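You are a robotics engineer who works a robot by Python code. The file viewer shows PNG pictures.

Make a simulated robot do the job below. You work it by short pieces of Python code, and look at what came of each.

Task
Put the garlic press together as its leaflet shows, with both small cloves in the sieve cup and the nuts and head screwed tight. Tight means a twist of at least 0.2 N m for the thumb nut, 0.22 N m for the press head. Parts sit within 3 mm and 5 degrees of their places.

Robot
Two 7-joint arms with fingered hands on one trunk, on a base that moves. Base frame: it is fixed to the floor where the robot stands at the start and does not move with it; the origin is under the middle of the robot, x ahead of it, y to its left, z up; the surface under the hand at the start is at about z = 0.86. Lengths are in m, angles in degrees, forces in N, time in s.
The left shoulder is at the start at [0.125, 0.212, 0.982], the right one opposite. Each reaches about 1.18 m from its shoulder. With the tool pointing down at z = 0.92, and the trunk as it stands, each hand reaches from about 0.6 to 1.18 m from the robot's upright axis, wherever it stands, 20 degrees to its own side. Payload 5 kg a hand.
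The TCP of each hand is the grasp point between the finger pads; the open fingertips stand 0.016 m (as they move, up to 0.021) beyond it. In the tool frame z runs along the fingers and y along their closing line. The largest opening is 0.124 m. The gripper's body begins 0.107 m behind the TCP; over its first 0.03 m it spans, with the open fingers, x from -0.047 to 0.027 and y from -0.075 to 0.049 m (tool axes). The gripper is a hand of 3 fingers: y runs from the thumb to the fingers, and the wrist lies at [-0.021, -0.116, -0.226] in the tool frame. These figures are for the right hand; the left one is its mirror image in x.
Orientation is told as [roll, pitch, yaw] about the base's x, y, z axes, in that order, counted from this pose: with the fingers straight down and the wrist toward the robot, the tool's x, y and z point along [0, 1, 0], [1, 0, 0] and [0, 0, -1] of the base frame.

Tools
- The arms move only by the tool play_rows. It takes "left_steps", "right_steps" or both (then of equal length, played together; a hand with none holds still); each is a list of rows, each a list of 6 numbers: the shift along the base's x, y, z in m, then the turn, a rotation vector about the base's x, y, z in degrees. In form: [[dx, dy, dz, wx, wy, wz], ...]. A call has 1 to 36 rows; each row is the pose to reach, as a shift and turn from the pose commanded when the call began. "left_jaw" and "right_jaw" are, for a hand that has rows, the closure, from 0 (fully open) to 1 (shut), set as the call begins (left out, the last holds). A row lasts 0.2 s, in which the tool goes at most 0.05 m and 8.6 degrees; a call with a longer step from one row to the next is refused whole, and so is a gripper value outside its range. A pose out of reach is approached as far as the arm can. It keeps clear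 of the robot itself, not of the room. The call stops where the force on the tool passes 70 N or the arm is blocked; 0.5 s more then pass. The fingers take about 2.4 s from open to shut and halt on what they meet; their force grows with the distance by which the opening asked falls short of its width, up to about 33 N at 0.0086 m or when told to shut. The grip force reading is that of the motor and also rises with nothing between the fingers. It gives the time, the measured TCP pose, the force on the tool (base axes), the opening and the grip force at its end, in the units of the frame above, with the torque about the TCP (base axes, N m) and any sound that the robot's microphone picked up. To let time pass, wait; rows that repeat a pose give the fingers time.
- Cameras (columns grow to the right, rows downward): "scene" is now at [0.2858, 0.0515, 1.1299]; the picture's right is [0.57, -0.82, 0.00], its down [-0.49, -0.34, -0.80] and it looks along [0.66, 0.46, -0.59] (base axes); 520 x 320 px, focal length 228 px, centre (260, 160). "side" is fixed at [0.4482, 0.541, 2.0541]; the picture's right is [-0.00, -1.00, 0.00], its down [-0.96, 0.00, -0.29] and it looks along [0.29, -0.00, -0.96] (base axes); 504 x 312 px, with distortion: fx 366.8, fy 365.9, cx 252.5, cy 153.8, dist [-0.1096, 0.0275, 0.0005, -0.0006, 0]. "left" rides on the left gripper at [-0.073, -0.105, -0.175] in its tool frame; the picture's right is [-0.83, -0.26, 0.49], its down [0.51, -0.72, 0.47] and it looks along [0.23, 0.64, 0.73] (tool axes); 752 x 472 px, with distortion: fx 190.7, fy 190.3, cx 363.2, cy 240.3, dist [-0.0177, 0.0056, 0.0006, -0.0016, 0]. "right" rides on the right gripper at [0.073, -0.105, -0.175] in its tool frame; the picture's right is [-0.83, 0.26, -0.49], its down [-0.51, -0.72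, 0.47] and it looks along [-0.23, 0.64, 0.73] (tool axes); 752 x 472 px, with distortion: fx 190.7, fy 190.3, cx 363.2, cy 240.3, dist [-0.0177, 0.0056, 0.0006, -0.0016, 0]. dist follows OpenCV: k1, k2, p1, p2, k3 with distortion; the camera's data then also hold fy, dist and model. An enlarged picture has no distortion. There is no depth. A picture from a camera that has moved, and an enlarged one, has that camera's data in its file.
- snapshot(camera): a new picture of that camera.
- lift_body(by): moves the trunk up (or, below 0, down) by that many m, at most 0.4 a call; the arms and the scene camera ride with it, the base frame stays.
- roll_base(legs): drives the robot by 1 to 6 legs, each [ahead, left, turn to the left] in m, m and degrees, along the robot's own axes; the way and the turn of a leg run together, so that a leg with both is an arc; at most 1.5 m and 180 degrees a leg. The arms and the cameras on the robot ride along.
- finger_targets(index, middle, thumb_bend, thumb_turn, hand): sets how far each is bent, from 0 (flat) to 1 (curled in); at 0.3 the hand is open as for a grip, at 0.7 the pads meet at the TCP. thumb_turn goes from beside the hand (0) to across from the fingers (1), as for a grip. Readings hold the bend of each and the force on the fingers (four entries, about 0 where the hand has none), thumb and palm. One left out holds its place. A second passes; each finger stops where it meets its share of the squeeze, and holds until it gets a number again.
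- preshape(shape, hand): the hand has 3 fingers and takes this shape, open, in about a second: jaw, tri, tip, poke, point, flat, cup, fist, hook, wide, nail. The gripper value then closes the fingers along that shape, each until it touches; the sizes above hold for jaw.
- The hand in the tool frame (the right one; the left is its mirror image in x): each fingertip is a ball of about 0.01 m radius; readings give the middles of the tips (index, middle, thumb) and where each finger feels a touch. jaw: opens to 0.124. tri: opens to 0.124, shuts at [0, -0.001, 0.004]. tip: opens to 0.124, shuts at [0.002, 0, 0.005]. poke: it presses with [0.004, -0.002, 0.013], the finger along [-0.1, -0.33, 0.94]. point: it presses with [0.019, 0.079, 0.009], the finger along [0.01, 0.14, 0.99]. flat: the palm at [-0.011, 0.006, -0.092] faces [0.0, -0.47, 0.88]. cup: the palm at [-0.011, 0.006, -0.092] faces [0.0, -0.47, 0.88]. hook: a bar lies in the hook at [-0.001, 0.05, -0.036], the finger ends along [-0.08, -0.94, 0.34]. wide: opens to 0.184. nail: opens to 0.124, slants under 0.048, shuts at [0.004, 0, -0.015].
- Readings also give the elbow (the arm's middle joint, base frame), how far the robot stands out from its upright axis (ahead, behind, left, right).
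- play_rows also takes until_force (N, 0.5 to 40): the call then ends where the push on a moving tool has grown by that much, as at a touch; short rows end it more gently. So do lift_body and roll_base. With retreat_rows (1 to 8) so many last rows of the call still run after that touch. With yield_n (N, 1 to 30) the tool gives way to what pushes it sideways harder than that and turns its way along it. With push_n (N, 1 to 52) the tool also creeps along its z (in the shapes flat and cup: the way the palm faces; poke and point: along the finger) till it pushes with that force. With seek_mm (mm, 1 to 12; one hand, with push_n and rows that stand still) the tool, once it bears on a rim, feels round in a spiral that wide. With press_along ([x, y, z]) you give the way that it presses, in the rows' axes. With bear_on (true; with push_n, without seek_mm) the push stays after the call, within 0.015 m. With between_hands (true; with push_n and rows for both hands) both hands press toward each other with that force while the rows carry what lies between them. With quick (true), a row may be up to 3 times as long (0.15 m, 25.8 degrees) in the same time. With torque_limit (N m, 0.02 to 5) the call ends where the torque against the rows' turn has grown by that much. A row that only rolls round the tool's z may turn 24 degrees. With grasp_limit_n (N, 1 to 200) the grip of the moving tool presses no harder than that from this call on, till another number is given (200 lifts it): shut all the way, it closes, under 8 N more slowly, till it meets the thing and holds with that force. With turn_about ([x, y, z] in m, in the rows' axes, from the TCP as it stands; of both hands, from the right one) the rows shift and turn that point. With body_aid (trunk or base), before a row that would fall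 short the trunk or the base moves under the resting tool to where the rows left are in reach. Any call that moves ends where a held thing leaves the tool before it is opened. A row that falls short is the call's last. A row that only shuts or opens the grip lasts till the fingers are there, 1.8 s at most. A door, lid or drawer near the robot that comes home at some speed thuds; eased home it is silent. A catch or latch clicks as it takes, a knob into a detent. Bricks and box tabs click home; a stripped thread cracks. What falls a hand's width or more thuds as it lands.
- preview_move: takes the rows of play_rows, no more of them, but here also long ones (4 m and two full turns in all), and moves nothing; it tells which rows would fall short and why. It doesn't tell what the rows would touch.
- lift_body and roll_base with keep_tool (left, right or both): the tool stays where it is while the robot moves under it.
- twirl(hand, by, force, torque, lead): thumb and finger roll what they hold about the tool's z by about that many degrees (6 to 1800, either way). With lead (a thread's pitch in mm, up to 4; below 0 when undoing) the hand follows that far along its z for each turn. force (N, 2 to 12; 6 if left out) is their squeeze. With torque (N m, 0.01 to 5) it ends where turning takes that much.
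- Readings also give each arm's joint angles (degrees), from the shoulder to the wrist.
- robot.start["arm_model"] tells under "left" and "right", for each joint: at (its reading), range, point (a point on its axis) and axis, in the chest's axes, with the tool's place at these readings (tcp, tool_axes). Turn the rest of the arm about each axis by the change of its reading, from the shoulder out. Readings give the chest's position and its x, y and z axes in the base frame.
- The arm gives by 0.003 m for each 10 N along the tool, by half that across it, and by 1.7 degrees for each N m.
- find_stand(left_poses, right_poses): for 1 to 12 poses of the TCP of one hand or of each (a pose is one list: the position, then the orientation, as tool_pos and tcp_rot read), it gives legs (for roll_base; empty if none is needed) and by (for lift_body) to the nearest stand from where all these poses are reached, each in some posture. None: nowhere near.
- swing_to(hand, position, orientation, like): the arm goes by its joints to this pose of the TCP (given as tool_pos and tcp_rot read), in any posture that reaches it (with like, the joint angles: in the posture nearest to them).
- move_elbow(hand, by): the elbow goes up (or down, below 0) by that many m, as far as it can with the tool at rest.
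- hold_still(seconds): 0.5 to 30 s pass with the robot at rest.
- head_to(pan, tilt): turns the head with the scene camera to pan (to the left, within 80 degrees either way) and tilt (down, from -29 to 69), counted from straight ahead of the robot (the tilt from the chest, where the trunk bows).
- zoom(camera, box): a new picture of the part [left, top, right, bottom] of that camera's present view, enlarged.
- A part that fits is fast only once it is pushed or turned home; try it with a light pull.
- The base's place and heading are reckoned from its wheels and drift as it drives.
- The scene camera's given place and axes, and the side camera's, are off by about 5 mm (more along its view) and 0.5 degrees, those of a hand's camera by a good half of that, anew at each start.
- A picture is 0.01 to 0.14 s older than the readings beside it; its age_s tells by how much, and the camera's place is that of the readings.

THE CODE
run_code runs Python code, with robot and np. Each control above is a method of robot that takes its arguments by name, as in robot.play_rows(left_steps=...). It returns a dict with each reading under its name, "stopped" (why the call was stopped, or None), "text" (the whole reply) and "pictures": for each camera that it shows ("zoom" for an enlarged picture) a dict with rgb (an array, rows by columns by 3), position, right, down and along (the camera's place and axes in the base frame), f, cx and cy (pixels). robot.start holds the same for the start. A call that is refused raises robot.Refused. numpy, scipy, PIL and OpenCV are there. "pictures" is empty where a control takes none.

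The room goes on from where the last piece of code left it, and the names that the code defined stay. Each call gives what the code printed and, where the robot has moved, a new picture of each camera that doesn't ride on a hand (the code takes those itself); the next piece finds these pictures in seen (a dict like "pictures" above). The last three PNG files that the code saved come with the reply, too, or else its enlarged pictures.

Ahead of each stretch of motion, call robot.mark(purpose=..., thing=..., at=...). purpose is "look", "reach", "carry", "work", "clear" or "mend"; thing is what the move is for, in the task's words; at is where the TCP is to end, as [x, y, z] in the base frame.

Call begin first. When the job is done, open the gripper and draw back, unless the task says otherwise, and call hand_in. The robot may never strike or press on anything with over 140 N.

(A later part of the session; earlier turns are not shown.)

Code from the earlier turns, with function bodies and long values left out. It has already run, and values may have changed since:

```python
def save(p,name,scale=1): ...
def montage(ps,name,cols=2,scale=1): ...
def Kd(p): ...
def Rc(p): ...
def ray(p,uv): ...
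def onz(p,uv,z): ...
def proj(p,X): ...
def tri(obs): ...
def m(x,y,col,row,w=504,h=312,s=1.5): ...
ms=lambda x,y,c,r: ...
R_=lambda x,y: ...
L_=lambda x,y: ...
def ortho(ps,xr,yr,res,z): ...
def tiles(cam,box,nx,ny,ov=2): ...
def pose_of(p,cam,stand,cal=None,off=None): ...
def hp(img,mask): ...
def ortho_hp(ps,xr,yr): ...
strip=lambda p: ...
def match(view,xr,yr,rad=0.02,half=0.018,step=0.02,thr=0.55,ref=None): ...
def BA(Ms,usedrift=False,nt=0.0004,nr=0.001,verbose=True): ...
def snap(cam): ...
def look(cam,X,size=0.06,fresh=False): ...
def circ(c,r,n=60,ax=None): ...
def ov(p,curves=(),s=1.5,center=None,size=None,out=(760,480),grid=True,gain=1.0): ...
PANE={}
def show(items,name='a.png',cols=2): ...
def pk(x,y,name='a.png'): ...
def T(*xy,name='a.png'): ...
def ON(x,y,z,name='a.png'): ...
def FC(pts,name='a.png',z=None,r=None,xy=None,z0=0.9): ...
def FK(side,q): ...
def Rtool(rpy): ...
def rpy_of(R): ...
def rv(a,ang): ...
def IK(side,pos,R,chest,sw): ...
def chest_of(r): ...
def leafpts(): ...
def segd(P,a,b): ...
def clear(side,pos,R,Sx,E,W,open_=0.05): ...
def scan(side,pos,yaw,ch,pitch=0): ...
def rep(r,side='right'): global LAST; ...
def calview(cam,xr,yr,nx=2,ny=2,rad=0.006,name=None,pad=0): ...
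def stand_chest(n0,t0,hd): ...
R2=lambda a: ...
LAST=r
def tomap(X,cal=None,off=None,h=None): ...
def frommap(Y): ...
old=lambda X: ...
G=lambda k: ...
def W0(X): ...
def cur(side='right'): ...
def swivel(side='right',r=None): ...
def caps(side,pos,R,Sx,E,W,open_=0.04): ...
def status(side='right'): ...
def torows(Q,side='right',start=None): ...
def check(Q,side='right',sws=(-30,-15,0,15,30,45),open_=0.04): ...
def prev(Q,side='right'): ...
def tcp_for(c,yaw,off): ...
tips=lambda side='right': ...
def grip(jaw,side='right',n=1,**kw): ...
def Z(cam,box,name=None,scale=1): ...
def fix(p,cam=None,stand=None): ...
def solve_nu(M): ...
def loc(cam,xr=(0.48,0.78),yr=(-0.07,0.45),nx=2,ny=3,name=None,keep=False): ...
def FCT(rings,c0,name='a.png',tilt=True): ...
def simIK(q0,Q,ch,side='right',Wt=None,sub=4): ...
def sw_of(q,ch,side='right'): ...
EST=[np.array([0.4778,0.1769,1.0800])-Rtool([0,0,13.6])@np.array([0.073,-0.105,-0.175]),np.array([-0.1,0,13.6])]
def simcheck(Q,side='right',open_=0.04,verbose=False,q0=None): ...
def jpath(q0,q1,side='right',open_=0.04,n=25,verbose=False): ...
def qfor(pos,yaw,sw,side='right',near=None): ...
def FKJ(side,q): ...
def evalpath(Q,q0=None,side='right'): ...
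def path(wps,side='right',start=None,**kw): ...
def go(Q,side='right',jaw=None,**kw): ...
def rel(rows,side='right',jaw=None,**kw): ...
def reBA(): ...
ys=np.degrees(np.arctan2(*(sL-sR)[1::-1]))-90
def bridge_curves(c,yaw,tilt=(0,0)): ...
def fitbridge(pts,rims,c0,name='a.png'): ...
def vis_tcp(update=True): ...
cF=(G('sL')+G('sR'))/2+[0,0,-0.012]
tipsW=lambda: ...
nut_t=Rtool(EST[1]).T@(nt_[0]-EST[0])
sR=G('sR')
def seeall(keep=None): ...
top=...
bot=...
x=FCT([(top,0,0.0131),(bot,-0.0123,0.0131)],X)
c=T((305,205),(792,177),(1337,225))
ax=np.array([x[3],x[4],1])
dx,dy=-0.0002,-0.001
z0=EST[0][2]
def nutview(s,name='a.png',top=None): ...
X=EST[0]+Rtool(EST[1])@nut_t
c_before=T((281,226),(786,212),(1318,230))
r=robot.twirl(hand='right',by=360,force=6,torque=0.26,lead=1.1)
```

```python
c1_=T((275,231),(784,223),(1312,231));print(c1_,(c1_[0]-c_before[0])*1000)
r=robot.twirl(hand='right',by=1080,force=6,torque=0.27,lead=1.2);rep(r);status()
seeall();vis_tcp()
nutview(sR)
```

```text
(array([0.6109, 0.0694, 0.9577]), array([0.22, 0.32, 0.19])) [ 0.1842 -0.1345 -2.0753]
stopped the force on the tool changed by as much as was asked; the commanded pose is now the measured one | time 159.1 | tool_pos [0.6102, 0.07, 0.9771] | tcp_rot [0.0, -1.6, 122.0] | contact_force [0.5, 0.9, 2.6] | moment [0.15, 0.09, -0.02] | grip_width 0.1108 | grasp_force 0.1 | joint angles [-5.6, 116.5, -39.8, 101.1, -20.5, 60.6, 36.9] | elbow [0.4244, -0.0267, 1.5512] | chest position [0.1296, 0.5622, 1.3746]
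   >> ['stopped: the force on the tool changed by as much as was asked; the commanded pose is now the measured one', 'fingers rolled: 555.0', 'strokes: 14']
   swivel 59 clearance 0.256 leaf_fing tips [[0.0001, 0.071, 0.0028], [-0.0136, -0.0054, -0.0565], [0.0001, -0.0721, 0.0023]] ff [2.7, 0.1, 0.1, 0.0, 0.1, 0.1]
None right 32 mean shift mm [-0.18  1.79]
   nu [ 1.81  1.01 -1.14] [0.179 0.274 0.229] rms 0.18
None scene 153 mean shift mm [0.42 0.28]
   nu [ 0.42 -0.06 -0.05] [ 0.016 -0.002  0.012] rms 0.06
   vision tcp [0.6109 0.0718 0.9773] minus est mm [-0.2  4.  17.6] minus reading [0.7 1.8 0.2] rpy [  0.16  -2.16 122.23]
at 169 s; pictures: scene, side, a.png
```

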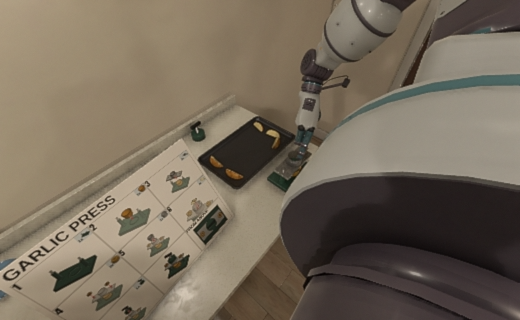

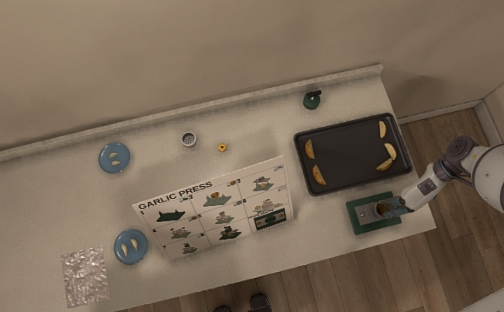

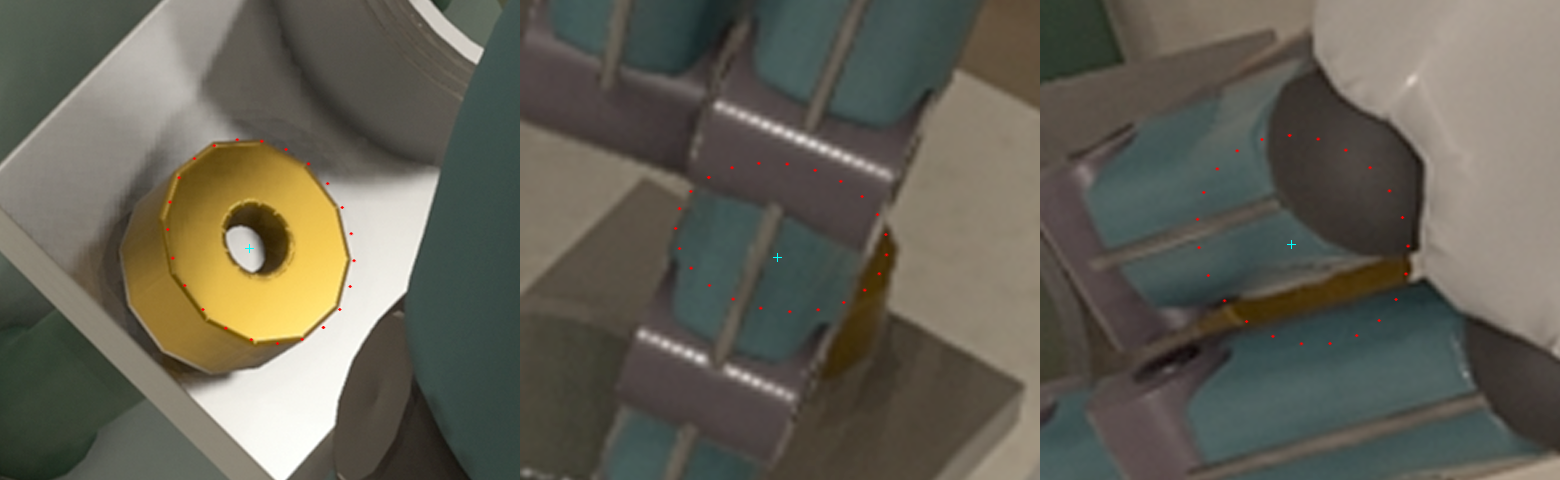

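```python
print(r['text'])
show([ov(look(c,cF,0.2),bridge_curves(cF,ys)+[[G('sL')],[G('sR')],circ(G('ring'),0.0272,30)],center=cF,size=0.2,out=(520,480),gain=1.3) for c in ['right','scene','side']],'a.png',3)
p=cur()[0];EST[:]=[p,np.array(LAST['right_tcp_rot'],float)]
Q=path([(p+[0,0,0.025],EST[1]),(p+[0,0,0.028],45)]);simcheck(Q);
```

```text
time: 159.1
left_tool_pos: [0.3227, 1.2803, 1.1593]
left_tcp_rot: [0.0, 0.0, 18.2]
left_contact_force: [-0.8, -0.2, 0.1]
left_moment: [-0.03, -0.02, 0.02]
left_grip_width: 0.1238
left_grasp_force: 0.1
left_shape: jaw
left_bend: [0.3, 0.3, 0.3, 0.97]
left_finger forces: [0.0, 0.0, 0.0, 0.0, 0.0, 0.0]
left_fingertips: [[-0.0083, 0.0711, 0.0042], [0.0159, 0.0724, 0.0053], [-0.0002, -0.0721, 0.0025]]
left_joint angles: [-49.1, 62.9, 72.2, 122.0, 79.7, -69.7, 6.3]
left_elbow: [-0.202, 1.1404, 1.2597]
right_tool_pos: [0.6102, 0.07, 0.9771]
right_tcp_rot: [0.0, -1.6, 122.0]
right_contact_force: [0.5, 0.9, 2.6]
right_moment: [0.15, 0.09, -0.02]
right_grip_width: 0.1108
right_grasp_force: 0.1
right_shape: tip
right_bend: [0.31, 0.93, 0.33, 0.97]
right_finger forces: [2.7, 0.1, 0.1, 0.0, 0.1, 0.1]
right_fingertips: [[0.0001, 0.071, 0.0028], [-0.0136, -0.0054, -0.0565], [0.0001, -0.0721, 0.0023]]
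right_touch: [[-0.0002, 0.0706, 0.0113], -, -]
right_joint angles: [-5.6, 116.5, -39.8, 101.1, -20.5, 60.6, 36.9]
right_elbow: [0.4244, -0.0267, 1.5512]
trunk travel left (down, up): [-0.554, 0.01]
robot x, y, heading: [0.136, 0.5672, 18.0]
stands out: [0.496, 0.26, 0.745, 0.824]
chest position: [0.1296, 0.5622, 1.3746]
chest axes: [[0.938, 0.308, -0.1592], [-0.312, 0.9501, -0.0004], [0.1512, 0.05, 0.9872]]
head pan, tilt: [-55.0, 48.1]
stopped: the force on the tool changed by as much as was asked; the commanded pose is now the measured one
fingers rolled: 555.0
strokes: 14
rows 14 sw [59, 59, 60, 61, 62, 62, 63, 63, 63, 63, 62, 62, 61, 60] 
  min clear 0.266 leaf_fing row 6 margins [ 61.  23.  78.  25. 140.  54. 117.] min|q6| 20.0 max step [3. 2. 3. 2. 4. 5. 2.] end [ 21. 124. -69. 119.  24.  20.  55.]
at 172 s; pictures: a.png
```

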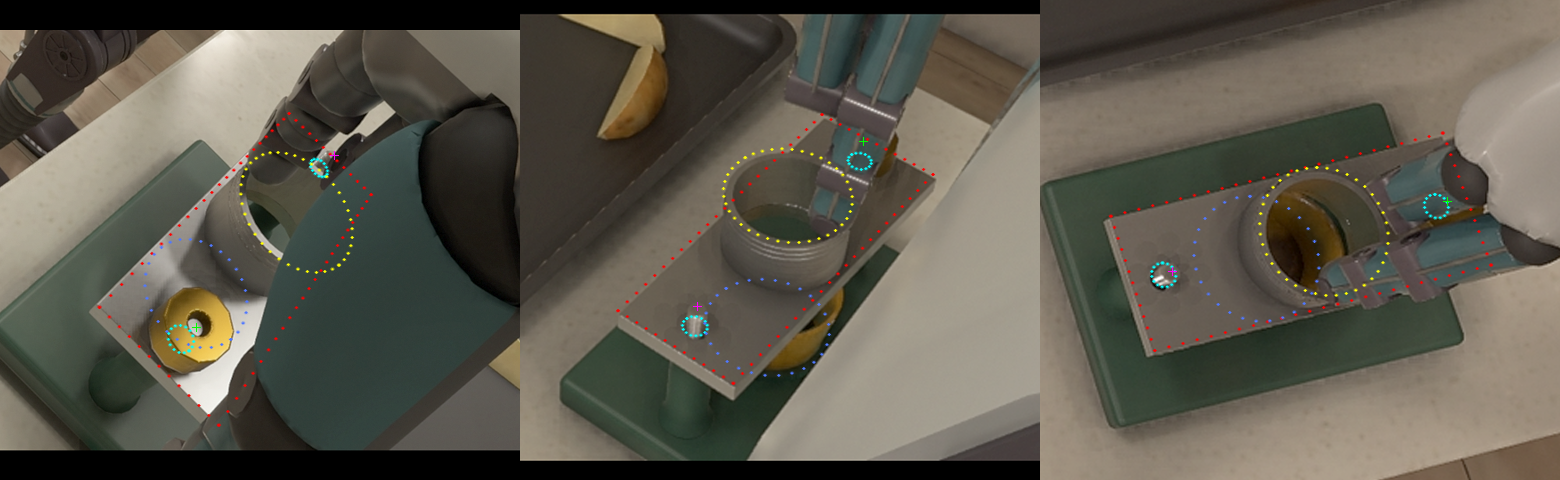

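```python
for dz in (0.06,):
    Q=path([(p+[0,0,dz],EST[1])]);qs=simIK(LAST['right_joint angles'],Q,chest_of(LAST))
    for yw in (45,25):
        q1=qfor([0.611,0.069,p[2]+dz],yw,2,near=[113,128,-121,123,75,-42,-5]);print(yw,q1.round(0));o=jpath(qs[-1],q1,verbose=(yw==45),n=17)
for ym in (80,60):
    Q=path([(p+[0,0,0.03],EST[1]),(p+[0,0,0.06],ym)]);qs=simIK(LAST['right_joint angles'],Q,chest_of(LAST))
    q1=qfor([0.611,0.069,p[2]+0.06],45,2,near=[113,128,-121,123,75,-42,-5]);print(ym);o=jpath(qs[-1],q1,n=17)
for yw in (55,45,30,15,0):
    print(yw,[(sw,qfor([0.611,0.069,0.957],yw,sw,near=[20,124,-69,119,24,20,55]).round(0).tolist()) for sw in (45,60,70) if qfor([0.611,0.069,0.957],yw,sw) is not None])
```

```text
45 [ 108.  125. -108.  120.  103.  -52.  -40.]
swing: min clear 0.268 leaf_fing at 1; dev 0.258; zmin 1.037; max tilt 51
[[  0.61    0.07    1.037  -0.     -1.6   122.     59.648   0.282]
 [  0.693   0.08    1.074 -21.439   1.896 107.802  54.146   0.269]
 [  0.759   0.05    1.124 -38.527   2.274  90.76   47.966   0.309]
 [  0.789  -0.008   1.164 -48.789  -0.186  72.616  41.201   0.304]
 [  0.781  -0.069   1.173 -50.574  -3.108  55.293  33.973   0.314]
 [  0.745  -0.103   1.147 -44.323  -3.66   41.135  26.393   0.348]
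 [  0.699  -0.09    1.098 -32.211  -1.133  33.403  18.527   0.385]
 [  0.653  -0.027   1.054 -16.562   1.689  34.762  10.397   0.393]
 [  0.611   0.069   1.037  -0.     -0.     45.      2.016   0.289]]
25 [ 107.  128. -108.  125.   86.  -47.  -11.]
swing: min clear 0.268 leaf_fing at 2; dev 0.226; zmin 1.037; max tilt 46
80
swing: min clear 0.273 leaf_fing at 0; dev 0.202; zmin 1.035; max tilt 36
60
swing: min clear 0.279 leaf_fing at 0; dev 0.169; zmin 1.034; max tilt 28
55 [(45, [44.0, 114.0, -83.0, 113.0, -22.0, 25.0, 86.0]), (60, [18.0, 118.0, -68.0, 113.0, 15.0, 24.0, 54.0]), (70, [3.0, 121.0, -61.0, 113.0, 36.0, 28.0, 36.0])]
45 [(45, [47.0, 116.0, -85.0, 116.0, -24.0, 17.0, 95.0]), (60, [20.0, 118.0, -70.0, 116.0, 27.0, 17.0, 50.0]), (70, [5.0, 122.0, -63.0, 116.0, 51.0, 23.0, 30.0])]
30 [(45, [49.0, 117.0, -88.0, 120.0, -51.0, 6.0, 133.0]), (60, [22.0, 119.0, -73.0, 120.0, 69.0, 10.0, 19.0]), (70, [7.0, 122.0, -65.0, 120.0, 82.0, 19.0, 10.0])]
15 [(45, [49.0, 118.0, -89.0, 125.0, 23.0, -10.0, 70.0]), (60, [23.0, 120.0, -74.0, 125.0, -44.0, -13.0, 144.0]), (70, [7.0, 123.0, -66.0, 125.0, 121.0, 20.0, -16.0])]
0 [(45, [48.0, 117.0, -88.0, 129.0, 12.0, -22.0, 93.0]), (60, [21.0, 120.0, -72.0, 129.0, -16.0, -23.0, 130.0]), (70, [5.0, 123.0, -64.0, 129.0, -31.0, -27.0, 150.0])]
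at 172 s; pictures: none, as the robot has not moved
```

```python
def nutphase(s,zt,cam='right'):
    """angle of the flats' normals (mod 30) from the nut's top outline"""
    im,p2=ov(look(cam,s,0.05),center=np.r_[s[:2],zt],size=0.04,out=(520,480),gain=1.2); return im,p2
show([nutphase(sR,0.9558)],'a.png',1)
robot.mark(purpose='mend',thing='thumb nut',at=[0.611,0.069,0.958])
Q=path([(p+[0,0,0.024],EST[1])],v=0.015);go(Q)
```

```text
stopped None | time 176.1 | tool_pos [0.6107, 0.069, 1.0004] | tcp_rot [0.1, -1.3, 121.9] | contact_force [0.6, 0.7, -0.6] | moment [0.01, -0.01, 0.02] | grip_width 0.1133 | grasp_force 0.1 | joint angles [-3.4, 118.8, -41.2, 102.2, -19.2, 61.8, 36.7] | elbow [0.4174, -0.0188, 1.5691] | chest position [0.13, 0.5617, 1.3746]
   >> ["right joints allow a turn about the tool's z of: [250.0, -350.0]"]
   swivel 59 clearance 0.261 leaf_fing tips [[-0.0003, 0.0662, 0.0053], [-0.0136, -0.0054, -0.0565], [0.0001, -0.0721, 0.0023]] ff [0.0, 0.0, 0.1, 0.0, 0.0, 0.0]
   reading - est mm [ 0.5 -1.  -0.7]
at 176 s; pictures: scene, side, a.png
```

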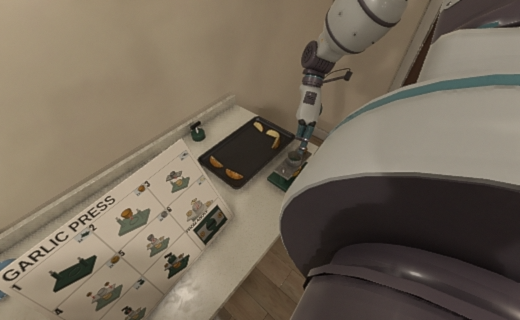

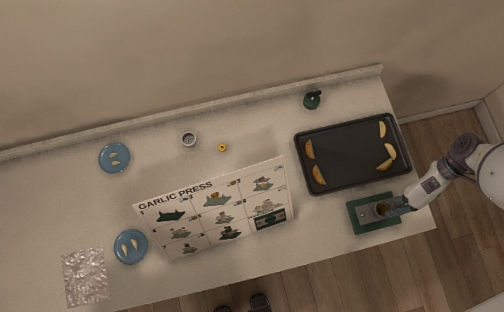

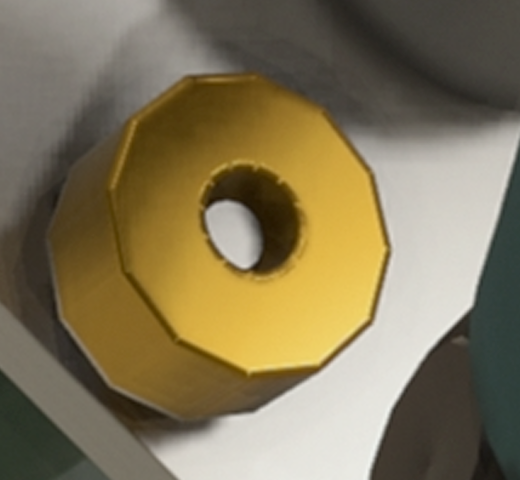

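```python
def phase(pts,z,name='a.png'):
    cs=np.array([ON(x,y,z,name) for x,y in pts]);c=FC(pts,name,z=z)[0];a=np.arctan2(cs[:,1]-c[1],cs[:,0]-c[0])
    ph=np.degrees(np.angle(np.exp(12j*a).mean())/12);print('centre',c,'flat normals',round((ph+15)%30,1));return (ph+15)%30
fl=phase([(186,76),(262,75),(324,110),(371,172),(391,251),(374,322),(322,368),(248,376),(177,340),(126,272),(108,191),(127,120)],0.9558)
yawT=fl+30*np.round((50-fl)/30);print(yawT)
sR=G('sR');g=tcp_for([sR[0],sR[1],0.9575],yawT,[0.0012,0,0])
p=EST[0]
Q=path([(g+[0,0,0.04],yawT+8),(g+[0,0,0.018],yawT)]);simcheck(Q)
go(Q,jaw=0.70)
seeall();vis_tcp()
nutview(sR)
```

```text
centre [0.6086 0.0704 0.9558 0.0133] flat normals 3.9
63.865822679099466
rows 11 sw [59, 60, 60, 61, 62, 62, 63, 63, 63, 62, 62] 
  min clear 0.265 leaf_fing row 6 margins [ 63.  25.  84.  32. 146.  54. 120.] min|q6| 30.0 max step [2. 1. 3. 2. 4. 4. 2.] end [ 12. 120. -63. 112.  12.  30.  52.]
stopped None | time 181.0 | tool_pos [0.6118, 0.0681, 0.9755] | tcp_rot [0.1, -0.2, 63.8] | contact_force [-0.8, 0.3, -0.6] | moment [-0.02, 0.0, 0.0] | grip_width 0.0387 | grasp_force 0.1 | joint angles [12.6, 119.6, -63.2, 111.7, 12.1, 30.9, 51.7] | elbow [0.3534, -0.0444, 1.5791] | chest position [0.129, 0.5624, 1.3738]
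   >> ["right joints allow a turn about the tool's z of: [190.0, -250.0]"]
   swivel 62 clearance 0.287 leaf_fing tips [[0.0011, 0.0273, 0.0052], [-0.0131, -0.0041, -0.0576], [0.0004, -0.0294, 0.0028]] ff [0.0, 0.1, 0.0, 0.0, 0.0, 0.1]
   reading - est mm [ 0.4 -1.2  0. ]
None right 95 mean shift mm [-0.08 -0.46]
   nu [ 0.01 -0.14  0.04] [-0.027  0.048 -0.049] rms 0.07
None scene 153 mean shift mm [0.44 0.26]
   nu [ 0.51 -0.17 -0.08] [ 0.02  -0.     0.014] rms 0.07
   vision tcp [0.612  0.0689 0.9752] minus est mm [ 0.6 -0.4 -0.3] minus reading [ 0.2  0.8 -0.3] rpy [ 0.09 -0.25 63.91]
at 181 s; pictures: scene, side, a.png
```

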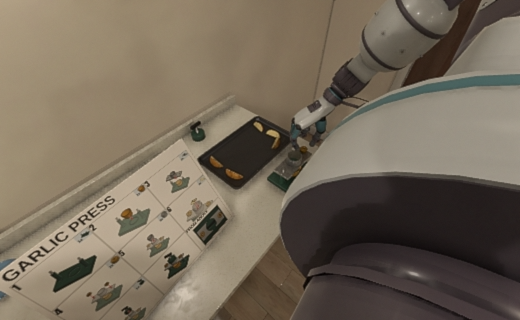

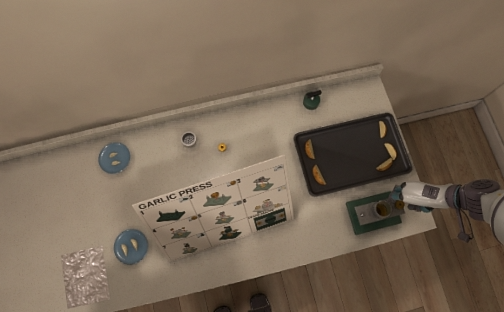

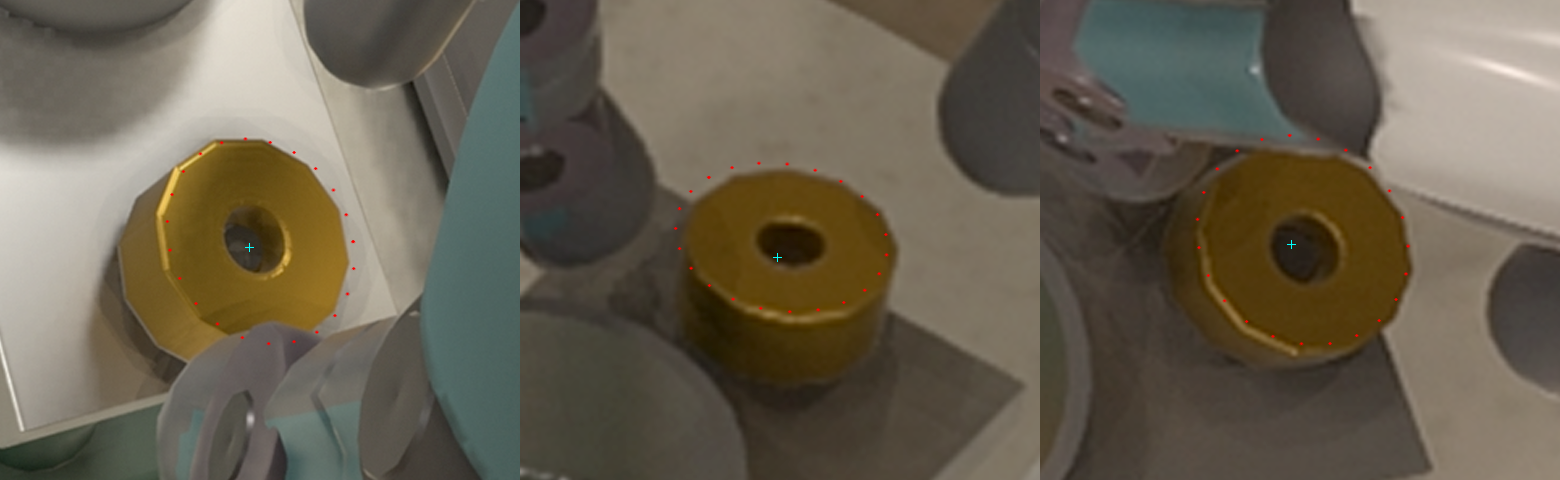

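```python
c=T((257,238),(791,241),(1309,248));print(c)
nR=c[0];yawT=50
g=tcp_for([nR[0],nR[1],0.9578],yawT,[0.0012,0,0])
Q=path([(g+[0,0,0.010],yawT+1),(g,yawT)],v=0.008,w=6);simcheck(Q)
go(Q)
robot.mark(purpose='work',thing='thumb nut',at=[float(a) for a in g])
r=grip(1.0,grasp_limit_n=30);print(r.get('right_touch'))
seeall();vis_tcp(False)
nutview(nR-[0,0,0.0037])
```

```text
(array([0.609 , 0.0695, 0.9563]), array([0.24, 0.35, 0.22]))
rows 6 sw [62, 62, 61, 60, 60, 60] 
  min clear 0.269 leaf_fing row 1 margins [ 79.  27.  78.  29. 144.  85. 119.] min|q6| 21.0 max step [3. 1. 2. 2. 3. 4. 0.] end [ 19. 118. -69. 115.  20.  21.  53.]
stopped None | time 182.7 | tool_pos [0.6094, 0.0682, 0.9564] | tcp_rot [-0.1, 0.4, 50.1] | contact_force [-0.3, -0.4, 0.0] | moment [-0.02, 0.01, 0.01] | grip_width 0.0388 | grasp_force 0.0 | joint angles [18.7, 118.3, -69.0, 115.1, 20.2, 20.2, 52.6] | elbow [0.3349, -0.0571, 1.5669] | chest position [0.129, 0.5625, 1.3737]
   >> ["right joints allow a turn about the tool's z of: [170.0, -270.0]"]
   swivel 60 clearance 0.288 leaf_fing tips [[0.0011, 0.0273, 0.0052], [-0.0131, -0.0041, -0.0576], [0.0004, -0.0294, 0.0028]] ff [0.1, 0.0, 0.0, 0.0, 0.0, 0.0]
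   reading - est mm [-0.6 -0.6 -1.4]
stopped None | time 184.6 | tool_pos [0.6093, 0.0684, 0.9561] | tcp_rot [-0.1, 0.4, 50.1] | contact_force [-0.7, 0.5, -1.0] | moment [0.01, -0.02, 0.0] | grip_width 0.0202 | grasp_force 29.8 | joint angles [18.8, 118.2, -69.1, 115.1, 20.2, 20.2, 52.5] | elbow [0.3349, -0.0571, 1.5669] | chest position [0.1291, 0.5627, 1.3737]
   >> ["right joints allow a turn about the tool's z of: [170.0, -270.0]"]
   swivel 60 clearance 0.295 leaf_fing tips [[0.0017, 0.0193, 0.0044], [-0.013, -0.0044, -0.0648], [-0.0002, -0.0189, 0.0031]] ff [27.2, 0.0, 0.0, 0.0, 27.8, 0.1]
[[0.0005, 0.0127, 0.0048], None, [-0.0005, -0.012, 0.0036]]
None right 92 mean shift mm [0.79 0.45]
   nu [ 0.84  1.27 -0.04] [-0.081  0.022 -0.042] rms 0.07
None scene 152 mean shift mm [0.4  0.29]
   nu [ 0.37 -0.13 -0.17] [ 0.016 -0.007  0.017] rms 0.06
   vision tcp [0.6088 0.069  0.9571] minus est mm [-1.2  0.3 -0.7] minus reading [-0.5  0.6  1. ] rpy [-0.05  0.36 49.99]
at 185 s; pictures: scene, side, a.png
```

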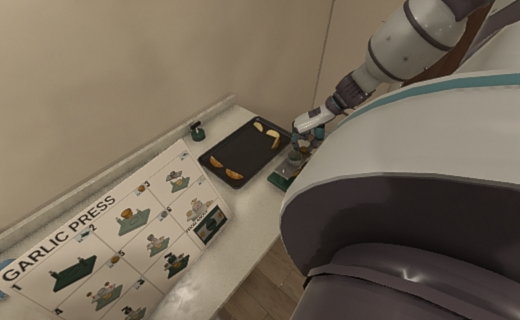

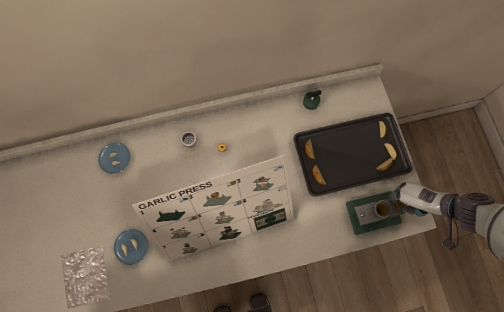

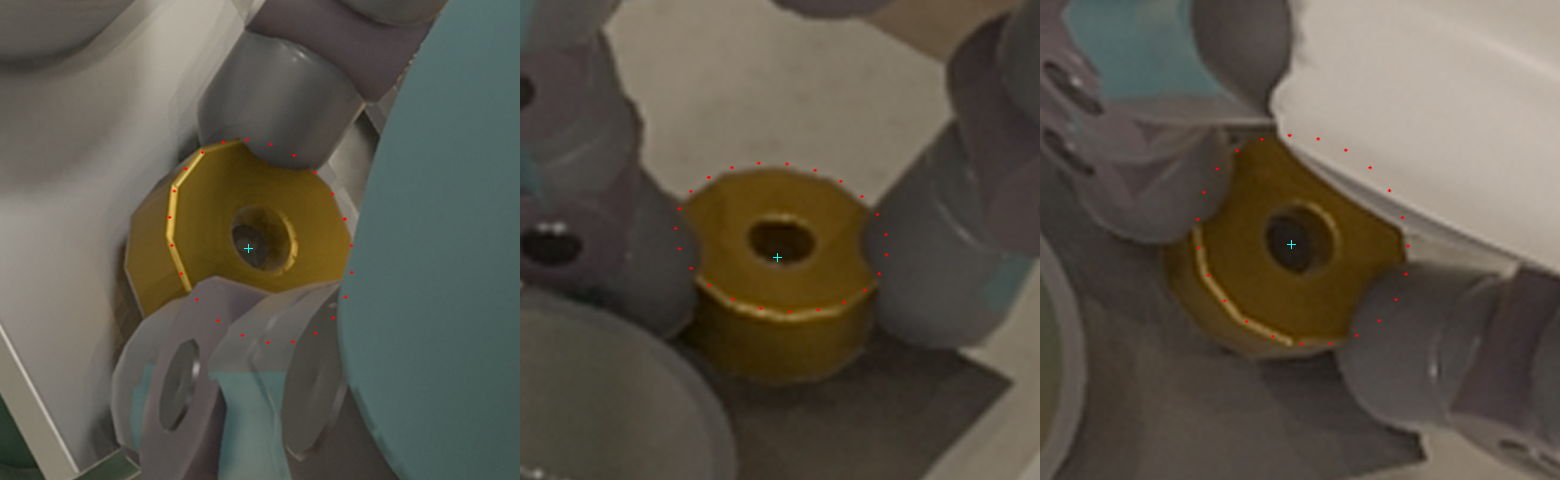

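```python
PANE['n0']=PANE['a.png']
sL=G('sL')
def leftend(): return [ov(look(c,sL-[0,0,0.01],0.06),[[sL]],center=sL-[0,0,0.01],size=0.06,out=(520,480),gain=1.3) for c in ['right','scene','side']]
before=leftend()
r=rel([[0,0,0,0,0,-2*k] for k in range(1,11)],torque_limit=0.28,turn_about=[0.0002,0.0005,0])
seeall();vis_tcp()
Xc=nR-[0,0,0.0007]
show([ov(look(c,Xc,0.06),[circ(nR,0.0131,24)],center=Xc,size=0.06,out=(520,480),gain=1.3) for c in ['right','scene','side']]+before+leftend(),'a.png',3)
```

```text
stopped None | time 188.1 | tool_pos [0.6112, 0.0642, 0.9574] | tcp_rot [-0.3, 0.4, 30.1] | contact_force [3.1, -9.0, 0.0] | moment [0.03, -0.03, -0.12] | grip_width 0.019 | grasp_force 29.8 | joint angles [34.5, 118.1, -79.8, 120.5, 31.5, 4.5, 53.3] | elbow [0.277, -0.0744, 1.5478] | chest position [0.131, 0.5604, 1.3747]
   >> ["right joints allow a turn about the tool's z of: [150.0, -290.0]"]
   swivel 53 clearance 0.306 leaf_fing tips [[0.0156, 0.0161, 0.0053], [-0.0124, -0.0029, -0.0703], [0.0026, -0.0205, 0.0028]] ff [23.3, 0.1, 0.0, 0.0, 28.6, 0.0]
   moved mm [ 1.9 -4.2  1.3]
None right 88 mean shift mm [-0.98  0.7 ]
   nu [-0.13  1.18  0.17] [-0.097  0.041  0.177] rms 0.08
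None scene 152 mean shift mm [0.47 0.62]
   nu [-0.21  0.37 -0.24] [ 0.005 -0.038  0.026] rms 0.08
   vision tcp [0.6109 0.0651 0.9574] minus est mm [-0.3  0.9 -0. ] minus reading [-0.3  0.9 -0. ] rpy [-0.32  0.33 30.19]
at 188 s; pictures: scene, side, a.png
```

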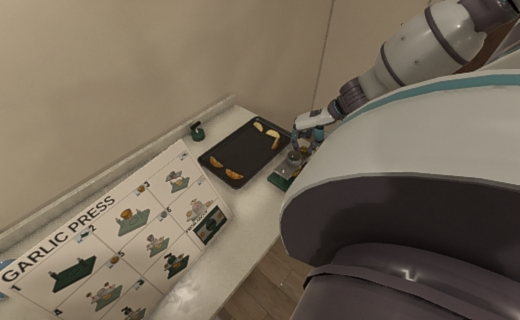

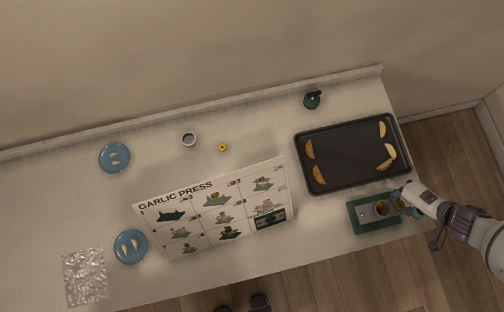

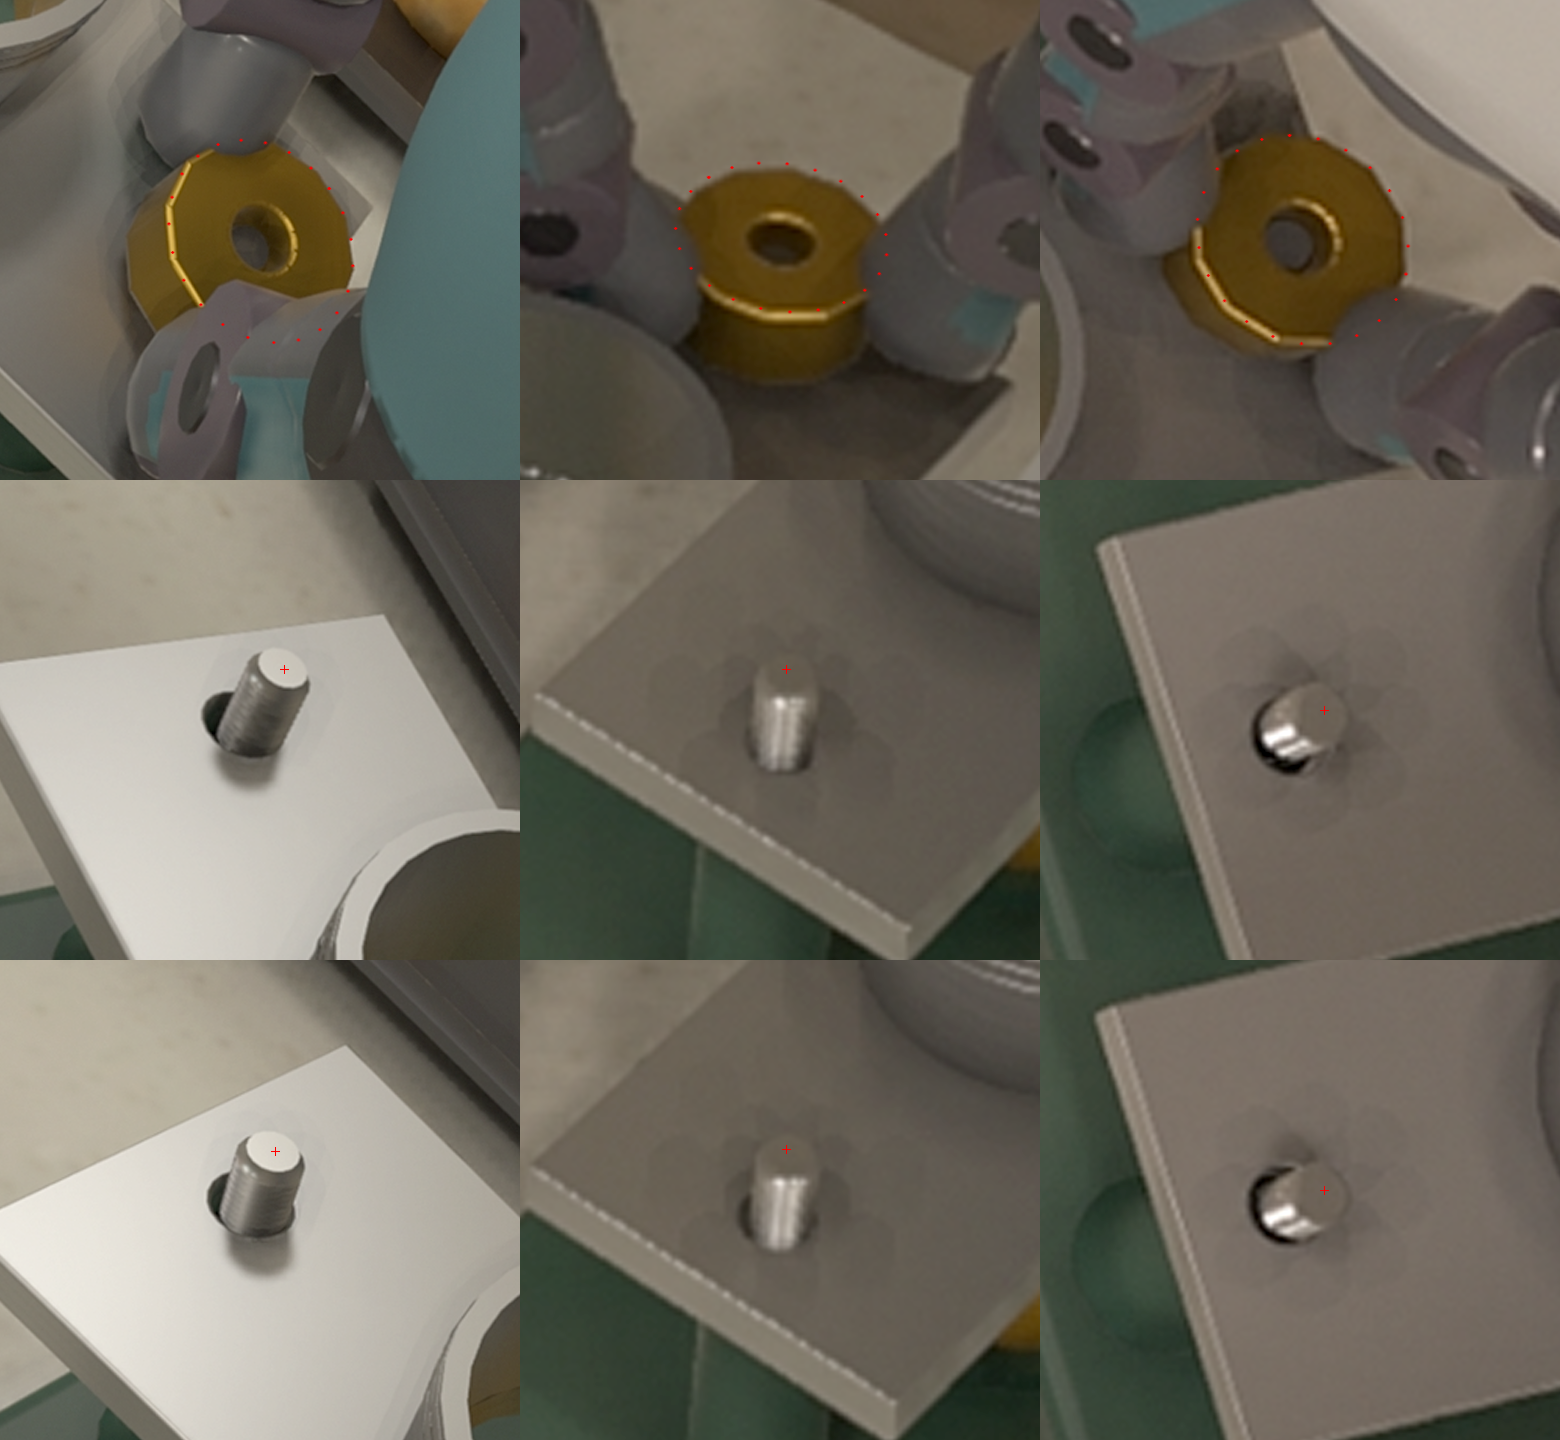

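```python
robot.mark(purpose='mend',thing='thumb nut',at=[0.609,0.069,0.985])
r=grip(0.68)
loc('right');vis_tcp()
p=EST[0]
for ye in (15,8):
    Q=path([(p+[0,0,0.012],EST[1]),(p+[0,0,0.028],ye)],v=0.015,w=5);simcheck(Q)
    print([(sw,qfor(Q[-1][:3],ye,sw,near=[60,120,-90,125,40,-20,50]).round(0).tolist()) for sw in (45,35,20,5)])
```

```text
stopped None | time 190.8 | tool_pos [0.6106, 0.0668, 0.9584] | tcp_rot [0.0, 0.2, 30.7] | contact_force [-0.7, 0.4, -0.4] | moment [-0.01, -0.01, -0.01] | grip_width 0.041 | grasp_force 0.0 | joint angles [33.8, 118.0, -79.3, 120.2, 31.4, 5.4, 53.4] | elbow [0.2784, -0.0714, 1.5488] | chest position [0.1306, 0.5621, 1.3738]
   >> ["right joints allow a turn about the tool's z of: [150.0, -290.0]"]
   swivel 53 clearance 0.298 leaf_fing tips [[0.001, 0.0297, 0.005], [-0.0112, -0.0041, -0.0572], [-0.0006, -0.0307, 0.0042]] ff [0.0, 0.0, 0.1, 0.0, 0.0, 0.1]
None right 80 mean shift mm [-1.13 -0.2 ]
   nu [-0.86  0.38 -0.13] [-0.056  0.022  0.014] rms 0.06
   vision tcp [0.6109 0.0666 0.9581] minus est mm [0.  1.4 0.7] minus reading [ 0.3 -0.2 -0.3] rpy [-0.07  0.16 30.68]
rows 7 sw [54, 54, 53, 50, 48, 46, 45] 
  min clear 0.291 leaf_fing row 1 margins [ 98.  26.  61.  18. 128. 106. 113.] min|q6| 0.0 max step [5. 1. 3. 2. 2. 4. 1.] end [ 47. 121. -86. 126.  36.  -9.  59.]
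[(45, [47.0, 121.0, -86.0, 126.0, 36.0, -9.0, 59.0]), (35, [64.0, 121.0, -95.0, 126.0, 61.0, -16.0, 30.0]), (20, [88.0, 123.0, -107.0, 126.0, 69.0, -28.0, 14.0]), (5, [108.0, 128.0, -116.0, 126.0, 70.0, -41.0, 6.0])]
rows 9 sw [53, 54, 53, 51, 48, 45, 43, 41, 41] 
  min clear 0.291 leaf_fing row 1 margins [ 98.  26.  57.  16. 128.  99. 108.] min|q6| 0.0 max step [5. 1. 3. 1. 2. 4. 2.] end [ 55. 121. -90. 128.  35. -16.  64.]
[(45, [47.0, 121.0, -85.0, 128.0, 23.0, -14.0, 78.0]), (35, [64.0, 121.0, -95.0, 128.0, 45.0, -19.0, 51.0]), (20, [88.0, 124.0, -108.0, 128.0, 58.0, -30.0, 30.0]), (5, [108.0, 129.0, -117.0, 128.0, 62.0, -42.0, 19.0])]
at 191 s; pictures: scene, side, 595_zoom.png, 596_zoom.png, 597_zoom.png
```

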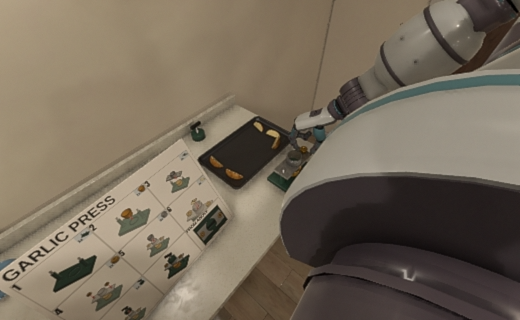

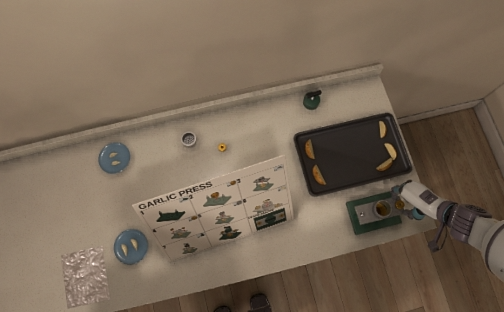

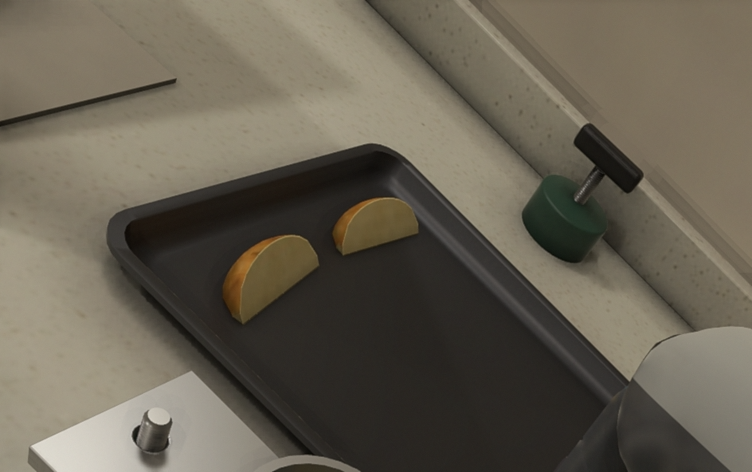

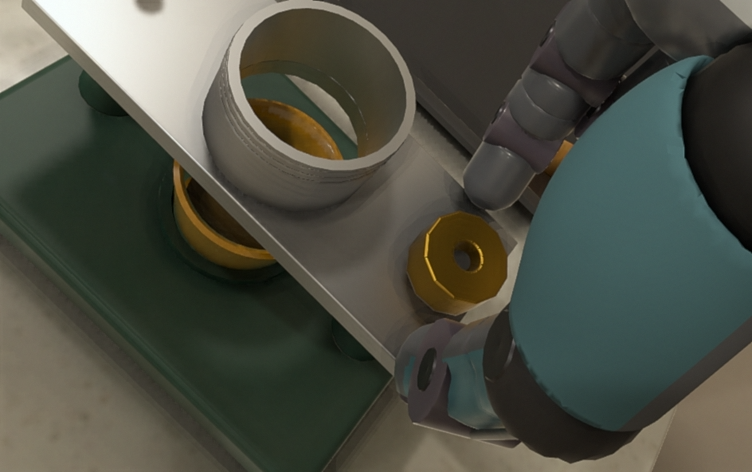

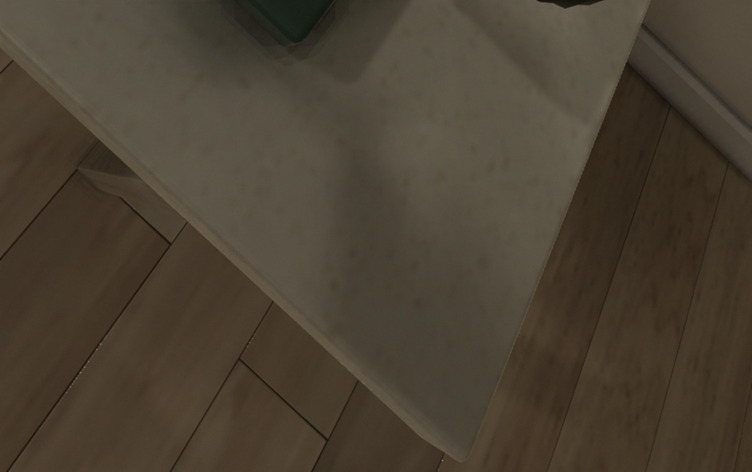

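```python
Q=path([(p+[0,0,0.012],EST[1]),(np.r_[nR[:2],p[2]+0.03],13)],v=0.015,w=5)
go(Q)
o,E,W=IK('right',EST[0],Rtool(EST[1]),chest_of(LAST),3);by=float(E[2]-swivel()[2][2]);print(by)
if LAST['right_joint angles'][5]<0:
    r=robot.move_elbow(hand='right',by=round(by,3));rep(r);status()
    r=robot.preshape(shape='tri',hand='right');rep(r);status()
show([ov(snap('right'))],'a.png',1)
```

```text
stopped None | time 192.8 | tool_pos [0.6088, 0.0713, 0.9869] | tcp_rot [0.2, 0.3, 12.4] | contact_force [-0.4, 0.5, -0.3] | moment [-0.02, 0.0, 0.05] | grip_width 0.041 | grasp_force 0.1 | joint angles [50.2, 120.9, -87.2, 127.5, 35.7, -12.0, 60.7] | elbow [0.2163, -0.0836, 1.5356] | chest position [0.1308, 0.5621, 1.3738]
   >> ["right joints allow a turn about the tool's z of: [140.0, -300.0]"]
   swivel 43 clearance 0.307 leaf_fing tips [[0.001, 0.0297, 0.005], [-0.0112, -0.0041, -0.0572], [-0.0006, -0.0307, 0.0042]] ff [0.0, 0.1, 0.1, 0.0, 0.0, 0.1]
   reading - est mm [-0.2  1.8 -1.2]
-0.234133046691672
stopped None | time 196.0 | tool_pos [0.6085, 0.0712, 0.9867] | tcp_rot [0.2, 0.3, 12.4] | contact_force [0.3, 0.3, 0.0] | moment [0.02, -0.01, -0.01] | grip_width 0.041 | grasp_force 0.1 | joint angles [109.4, 128.9, -116.9, 127.6, 66.7, -42.8, 10.9] | elbow [0.0825, -0.0897, 1.3078] | chest position [0.1307, 0.5621, 1.3737]
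   swivel 4 clearance 0.308 leaf_fing tips [[0.001, 0.0297, 0.005], [-0.0112, -0.0041, -0.0572], [-0.0006, -0.0307, 0.0042]] ff [0.1, 0.0, 0.0, 0.0, 0.0, 0.0]
stopped None | time 196.9 | tool_pos [0.6087, 0.0713, 0.987] | tcp_rot [0.2, 0.2, 12.4] | contact_force [0.9, -0.4, 0.0] | moment [0.0, -0.03, -0.01] | grip_width 0.1146 | grasp_force 0.0 | joint angles [109.3, 128.9, -116.9, 127.6, 66.8, -42.8, 10.9] | elbow [0.0838, -0.0889, 1.303] | chest position [0.1308, 0.5621, 1.3737]
   swivel 4 clearance 0.303 leaf_fing tips [[0.012, 0.0711, 0.0044], [-0.0138, 0.065, 0.0049], [0.0001, -0.0712, 0.0026]] ff [0.0, 0.0, 0.0, 0.1, 0.0, 0.0]
at 198 s; pictures: scene, side, a.png
```

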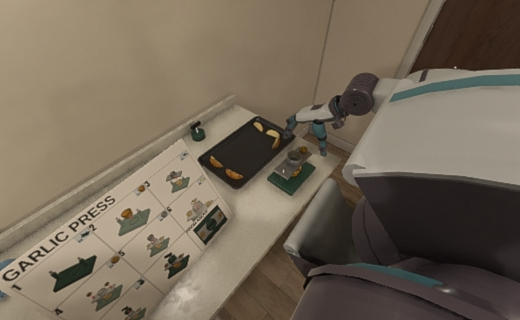

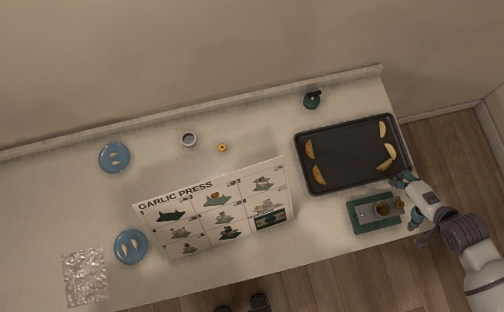

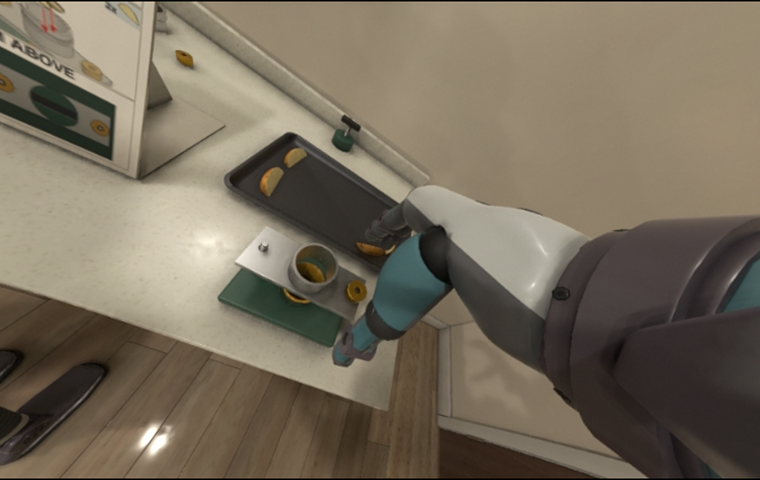

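```python
loc('right');vis_tcp()
yawT=32
g=tcp_for([nR[0],nR[1],0.958],yawT,[0,-0.0005,0])
robot.mark(purpose='reach',thing='thumb nut',at=[float(a) for a in g])
Q=path([(g+[0,0,0.022],yawT)],v=0.008,w=4)
go(Q,jaw=0.70)
seeall();vis_tcp()
def nutshow(c,extra=[],name='a.png',size=0.06):
    Xc=c-[0,0,0.0007]
    show([ov(look(k,Xc,size),[circ(c,0.0131,24)],center=Xc,size=size,out=(520,480),gain=1.3) for k in ['right','scene','side']]+extra,name,3)
nutshow(nR)
```

```text
None right 83 mean shift mm [-1.34  0.69]
   nu [-0.79  0.55  0.17] [-0.001  0.062  0.083] rms 0.06
   vision tcp [0.6071 0.0718 0.9871] minus est mm [-1.9  2.3 -1. ] minus reading [-1.6  0.5  0.1] rpy [ 0.2   0.31 12.42]
stopped None | time 205.1 | tool_pos [0.6102, 0.0702, 0.9805] | tcp_rot [-0.1, -0.4, 31.6] | contact_force [-0.3, -0.3, 0.2] | moment [0.02, 0.03, -0.01] | grip_width 0.0359 | grasp_force 0.0 | joint angles [106.1, 125.9, -115.3, 121.7, 90.0, -39.8, -23.1] | elbow [0.1043, -0.0974, 1.3254] | chest position [0.1295, 0.5628, 1.3736]
   >> ["right joints allow a turn about the tool's z of: [160.0, -180.0]"]
   swivel 8 clearance 0.299 leaf_fing tips [[0.0125, 0.0261, 0.0048], [-0.0129, 0.0271, 0.0043], [-0.0003, -0.0267, 0.0031]] ff [0.0, 0.1, 0.0, 0.1, 0.0, 0.0]
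   reading - est mm [0.7 0.4 0.5]
None right 93 mean shift mm [-0.69  0.36]
   nu [-0.07  0.41  0.27] [-0.05   0.032  0.153] rms 0.07
None scene 179 mean shift mm [0.49 0.22]
   nu [ 0.4  -0.14 -0.  ] [ 0.017 -0.004  0.015] rms 0.07
   vision tcp [0.6097 0.0705 0.9807] minus est mm [0.2 0.7 0.7] minus reading [-0.5  0.3  0.2] rpy [-0.15 -0.34 31.74]
at 205 s; pictures: scene, side, a.png
```

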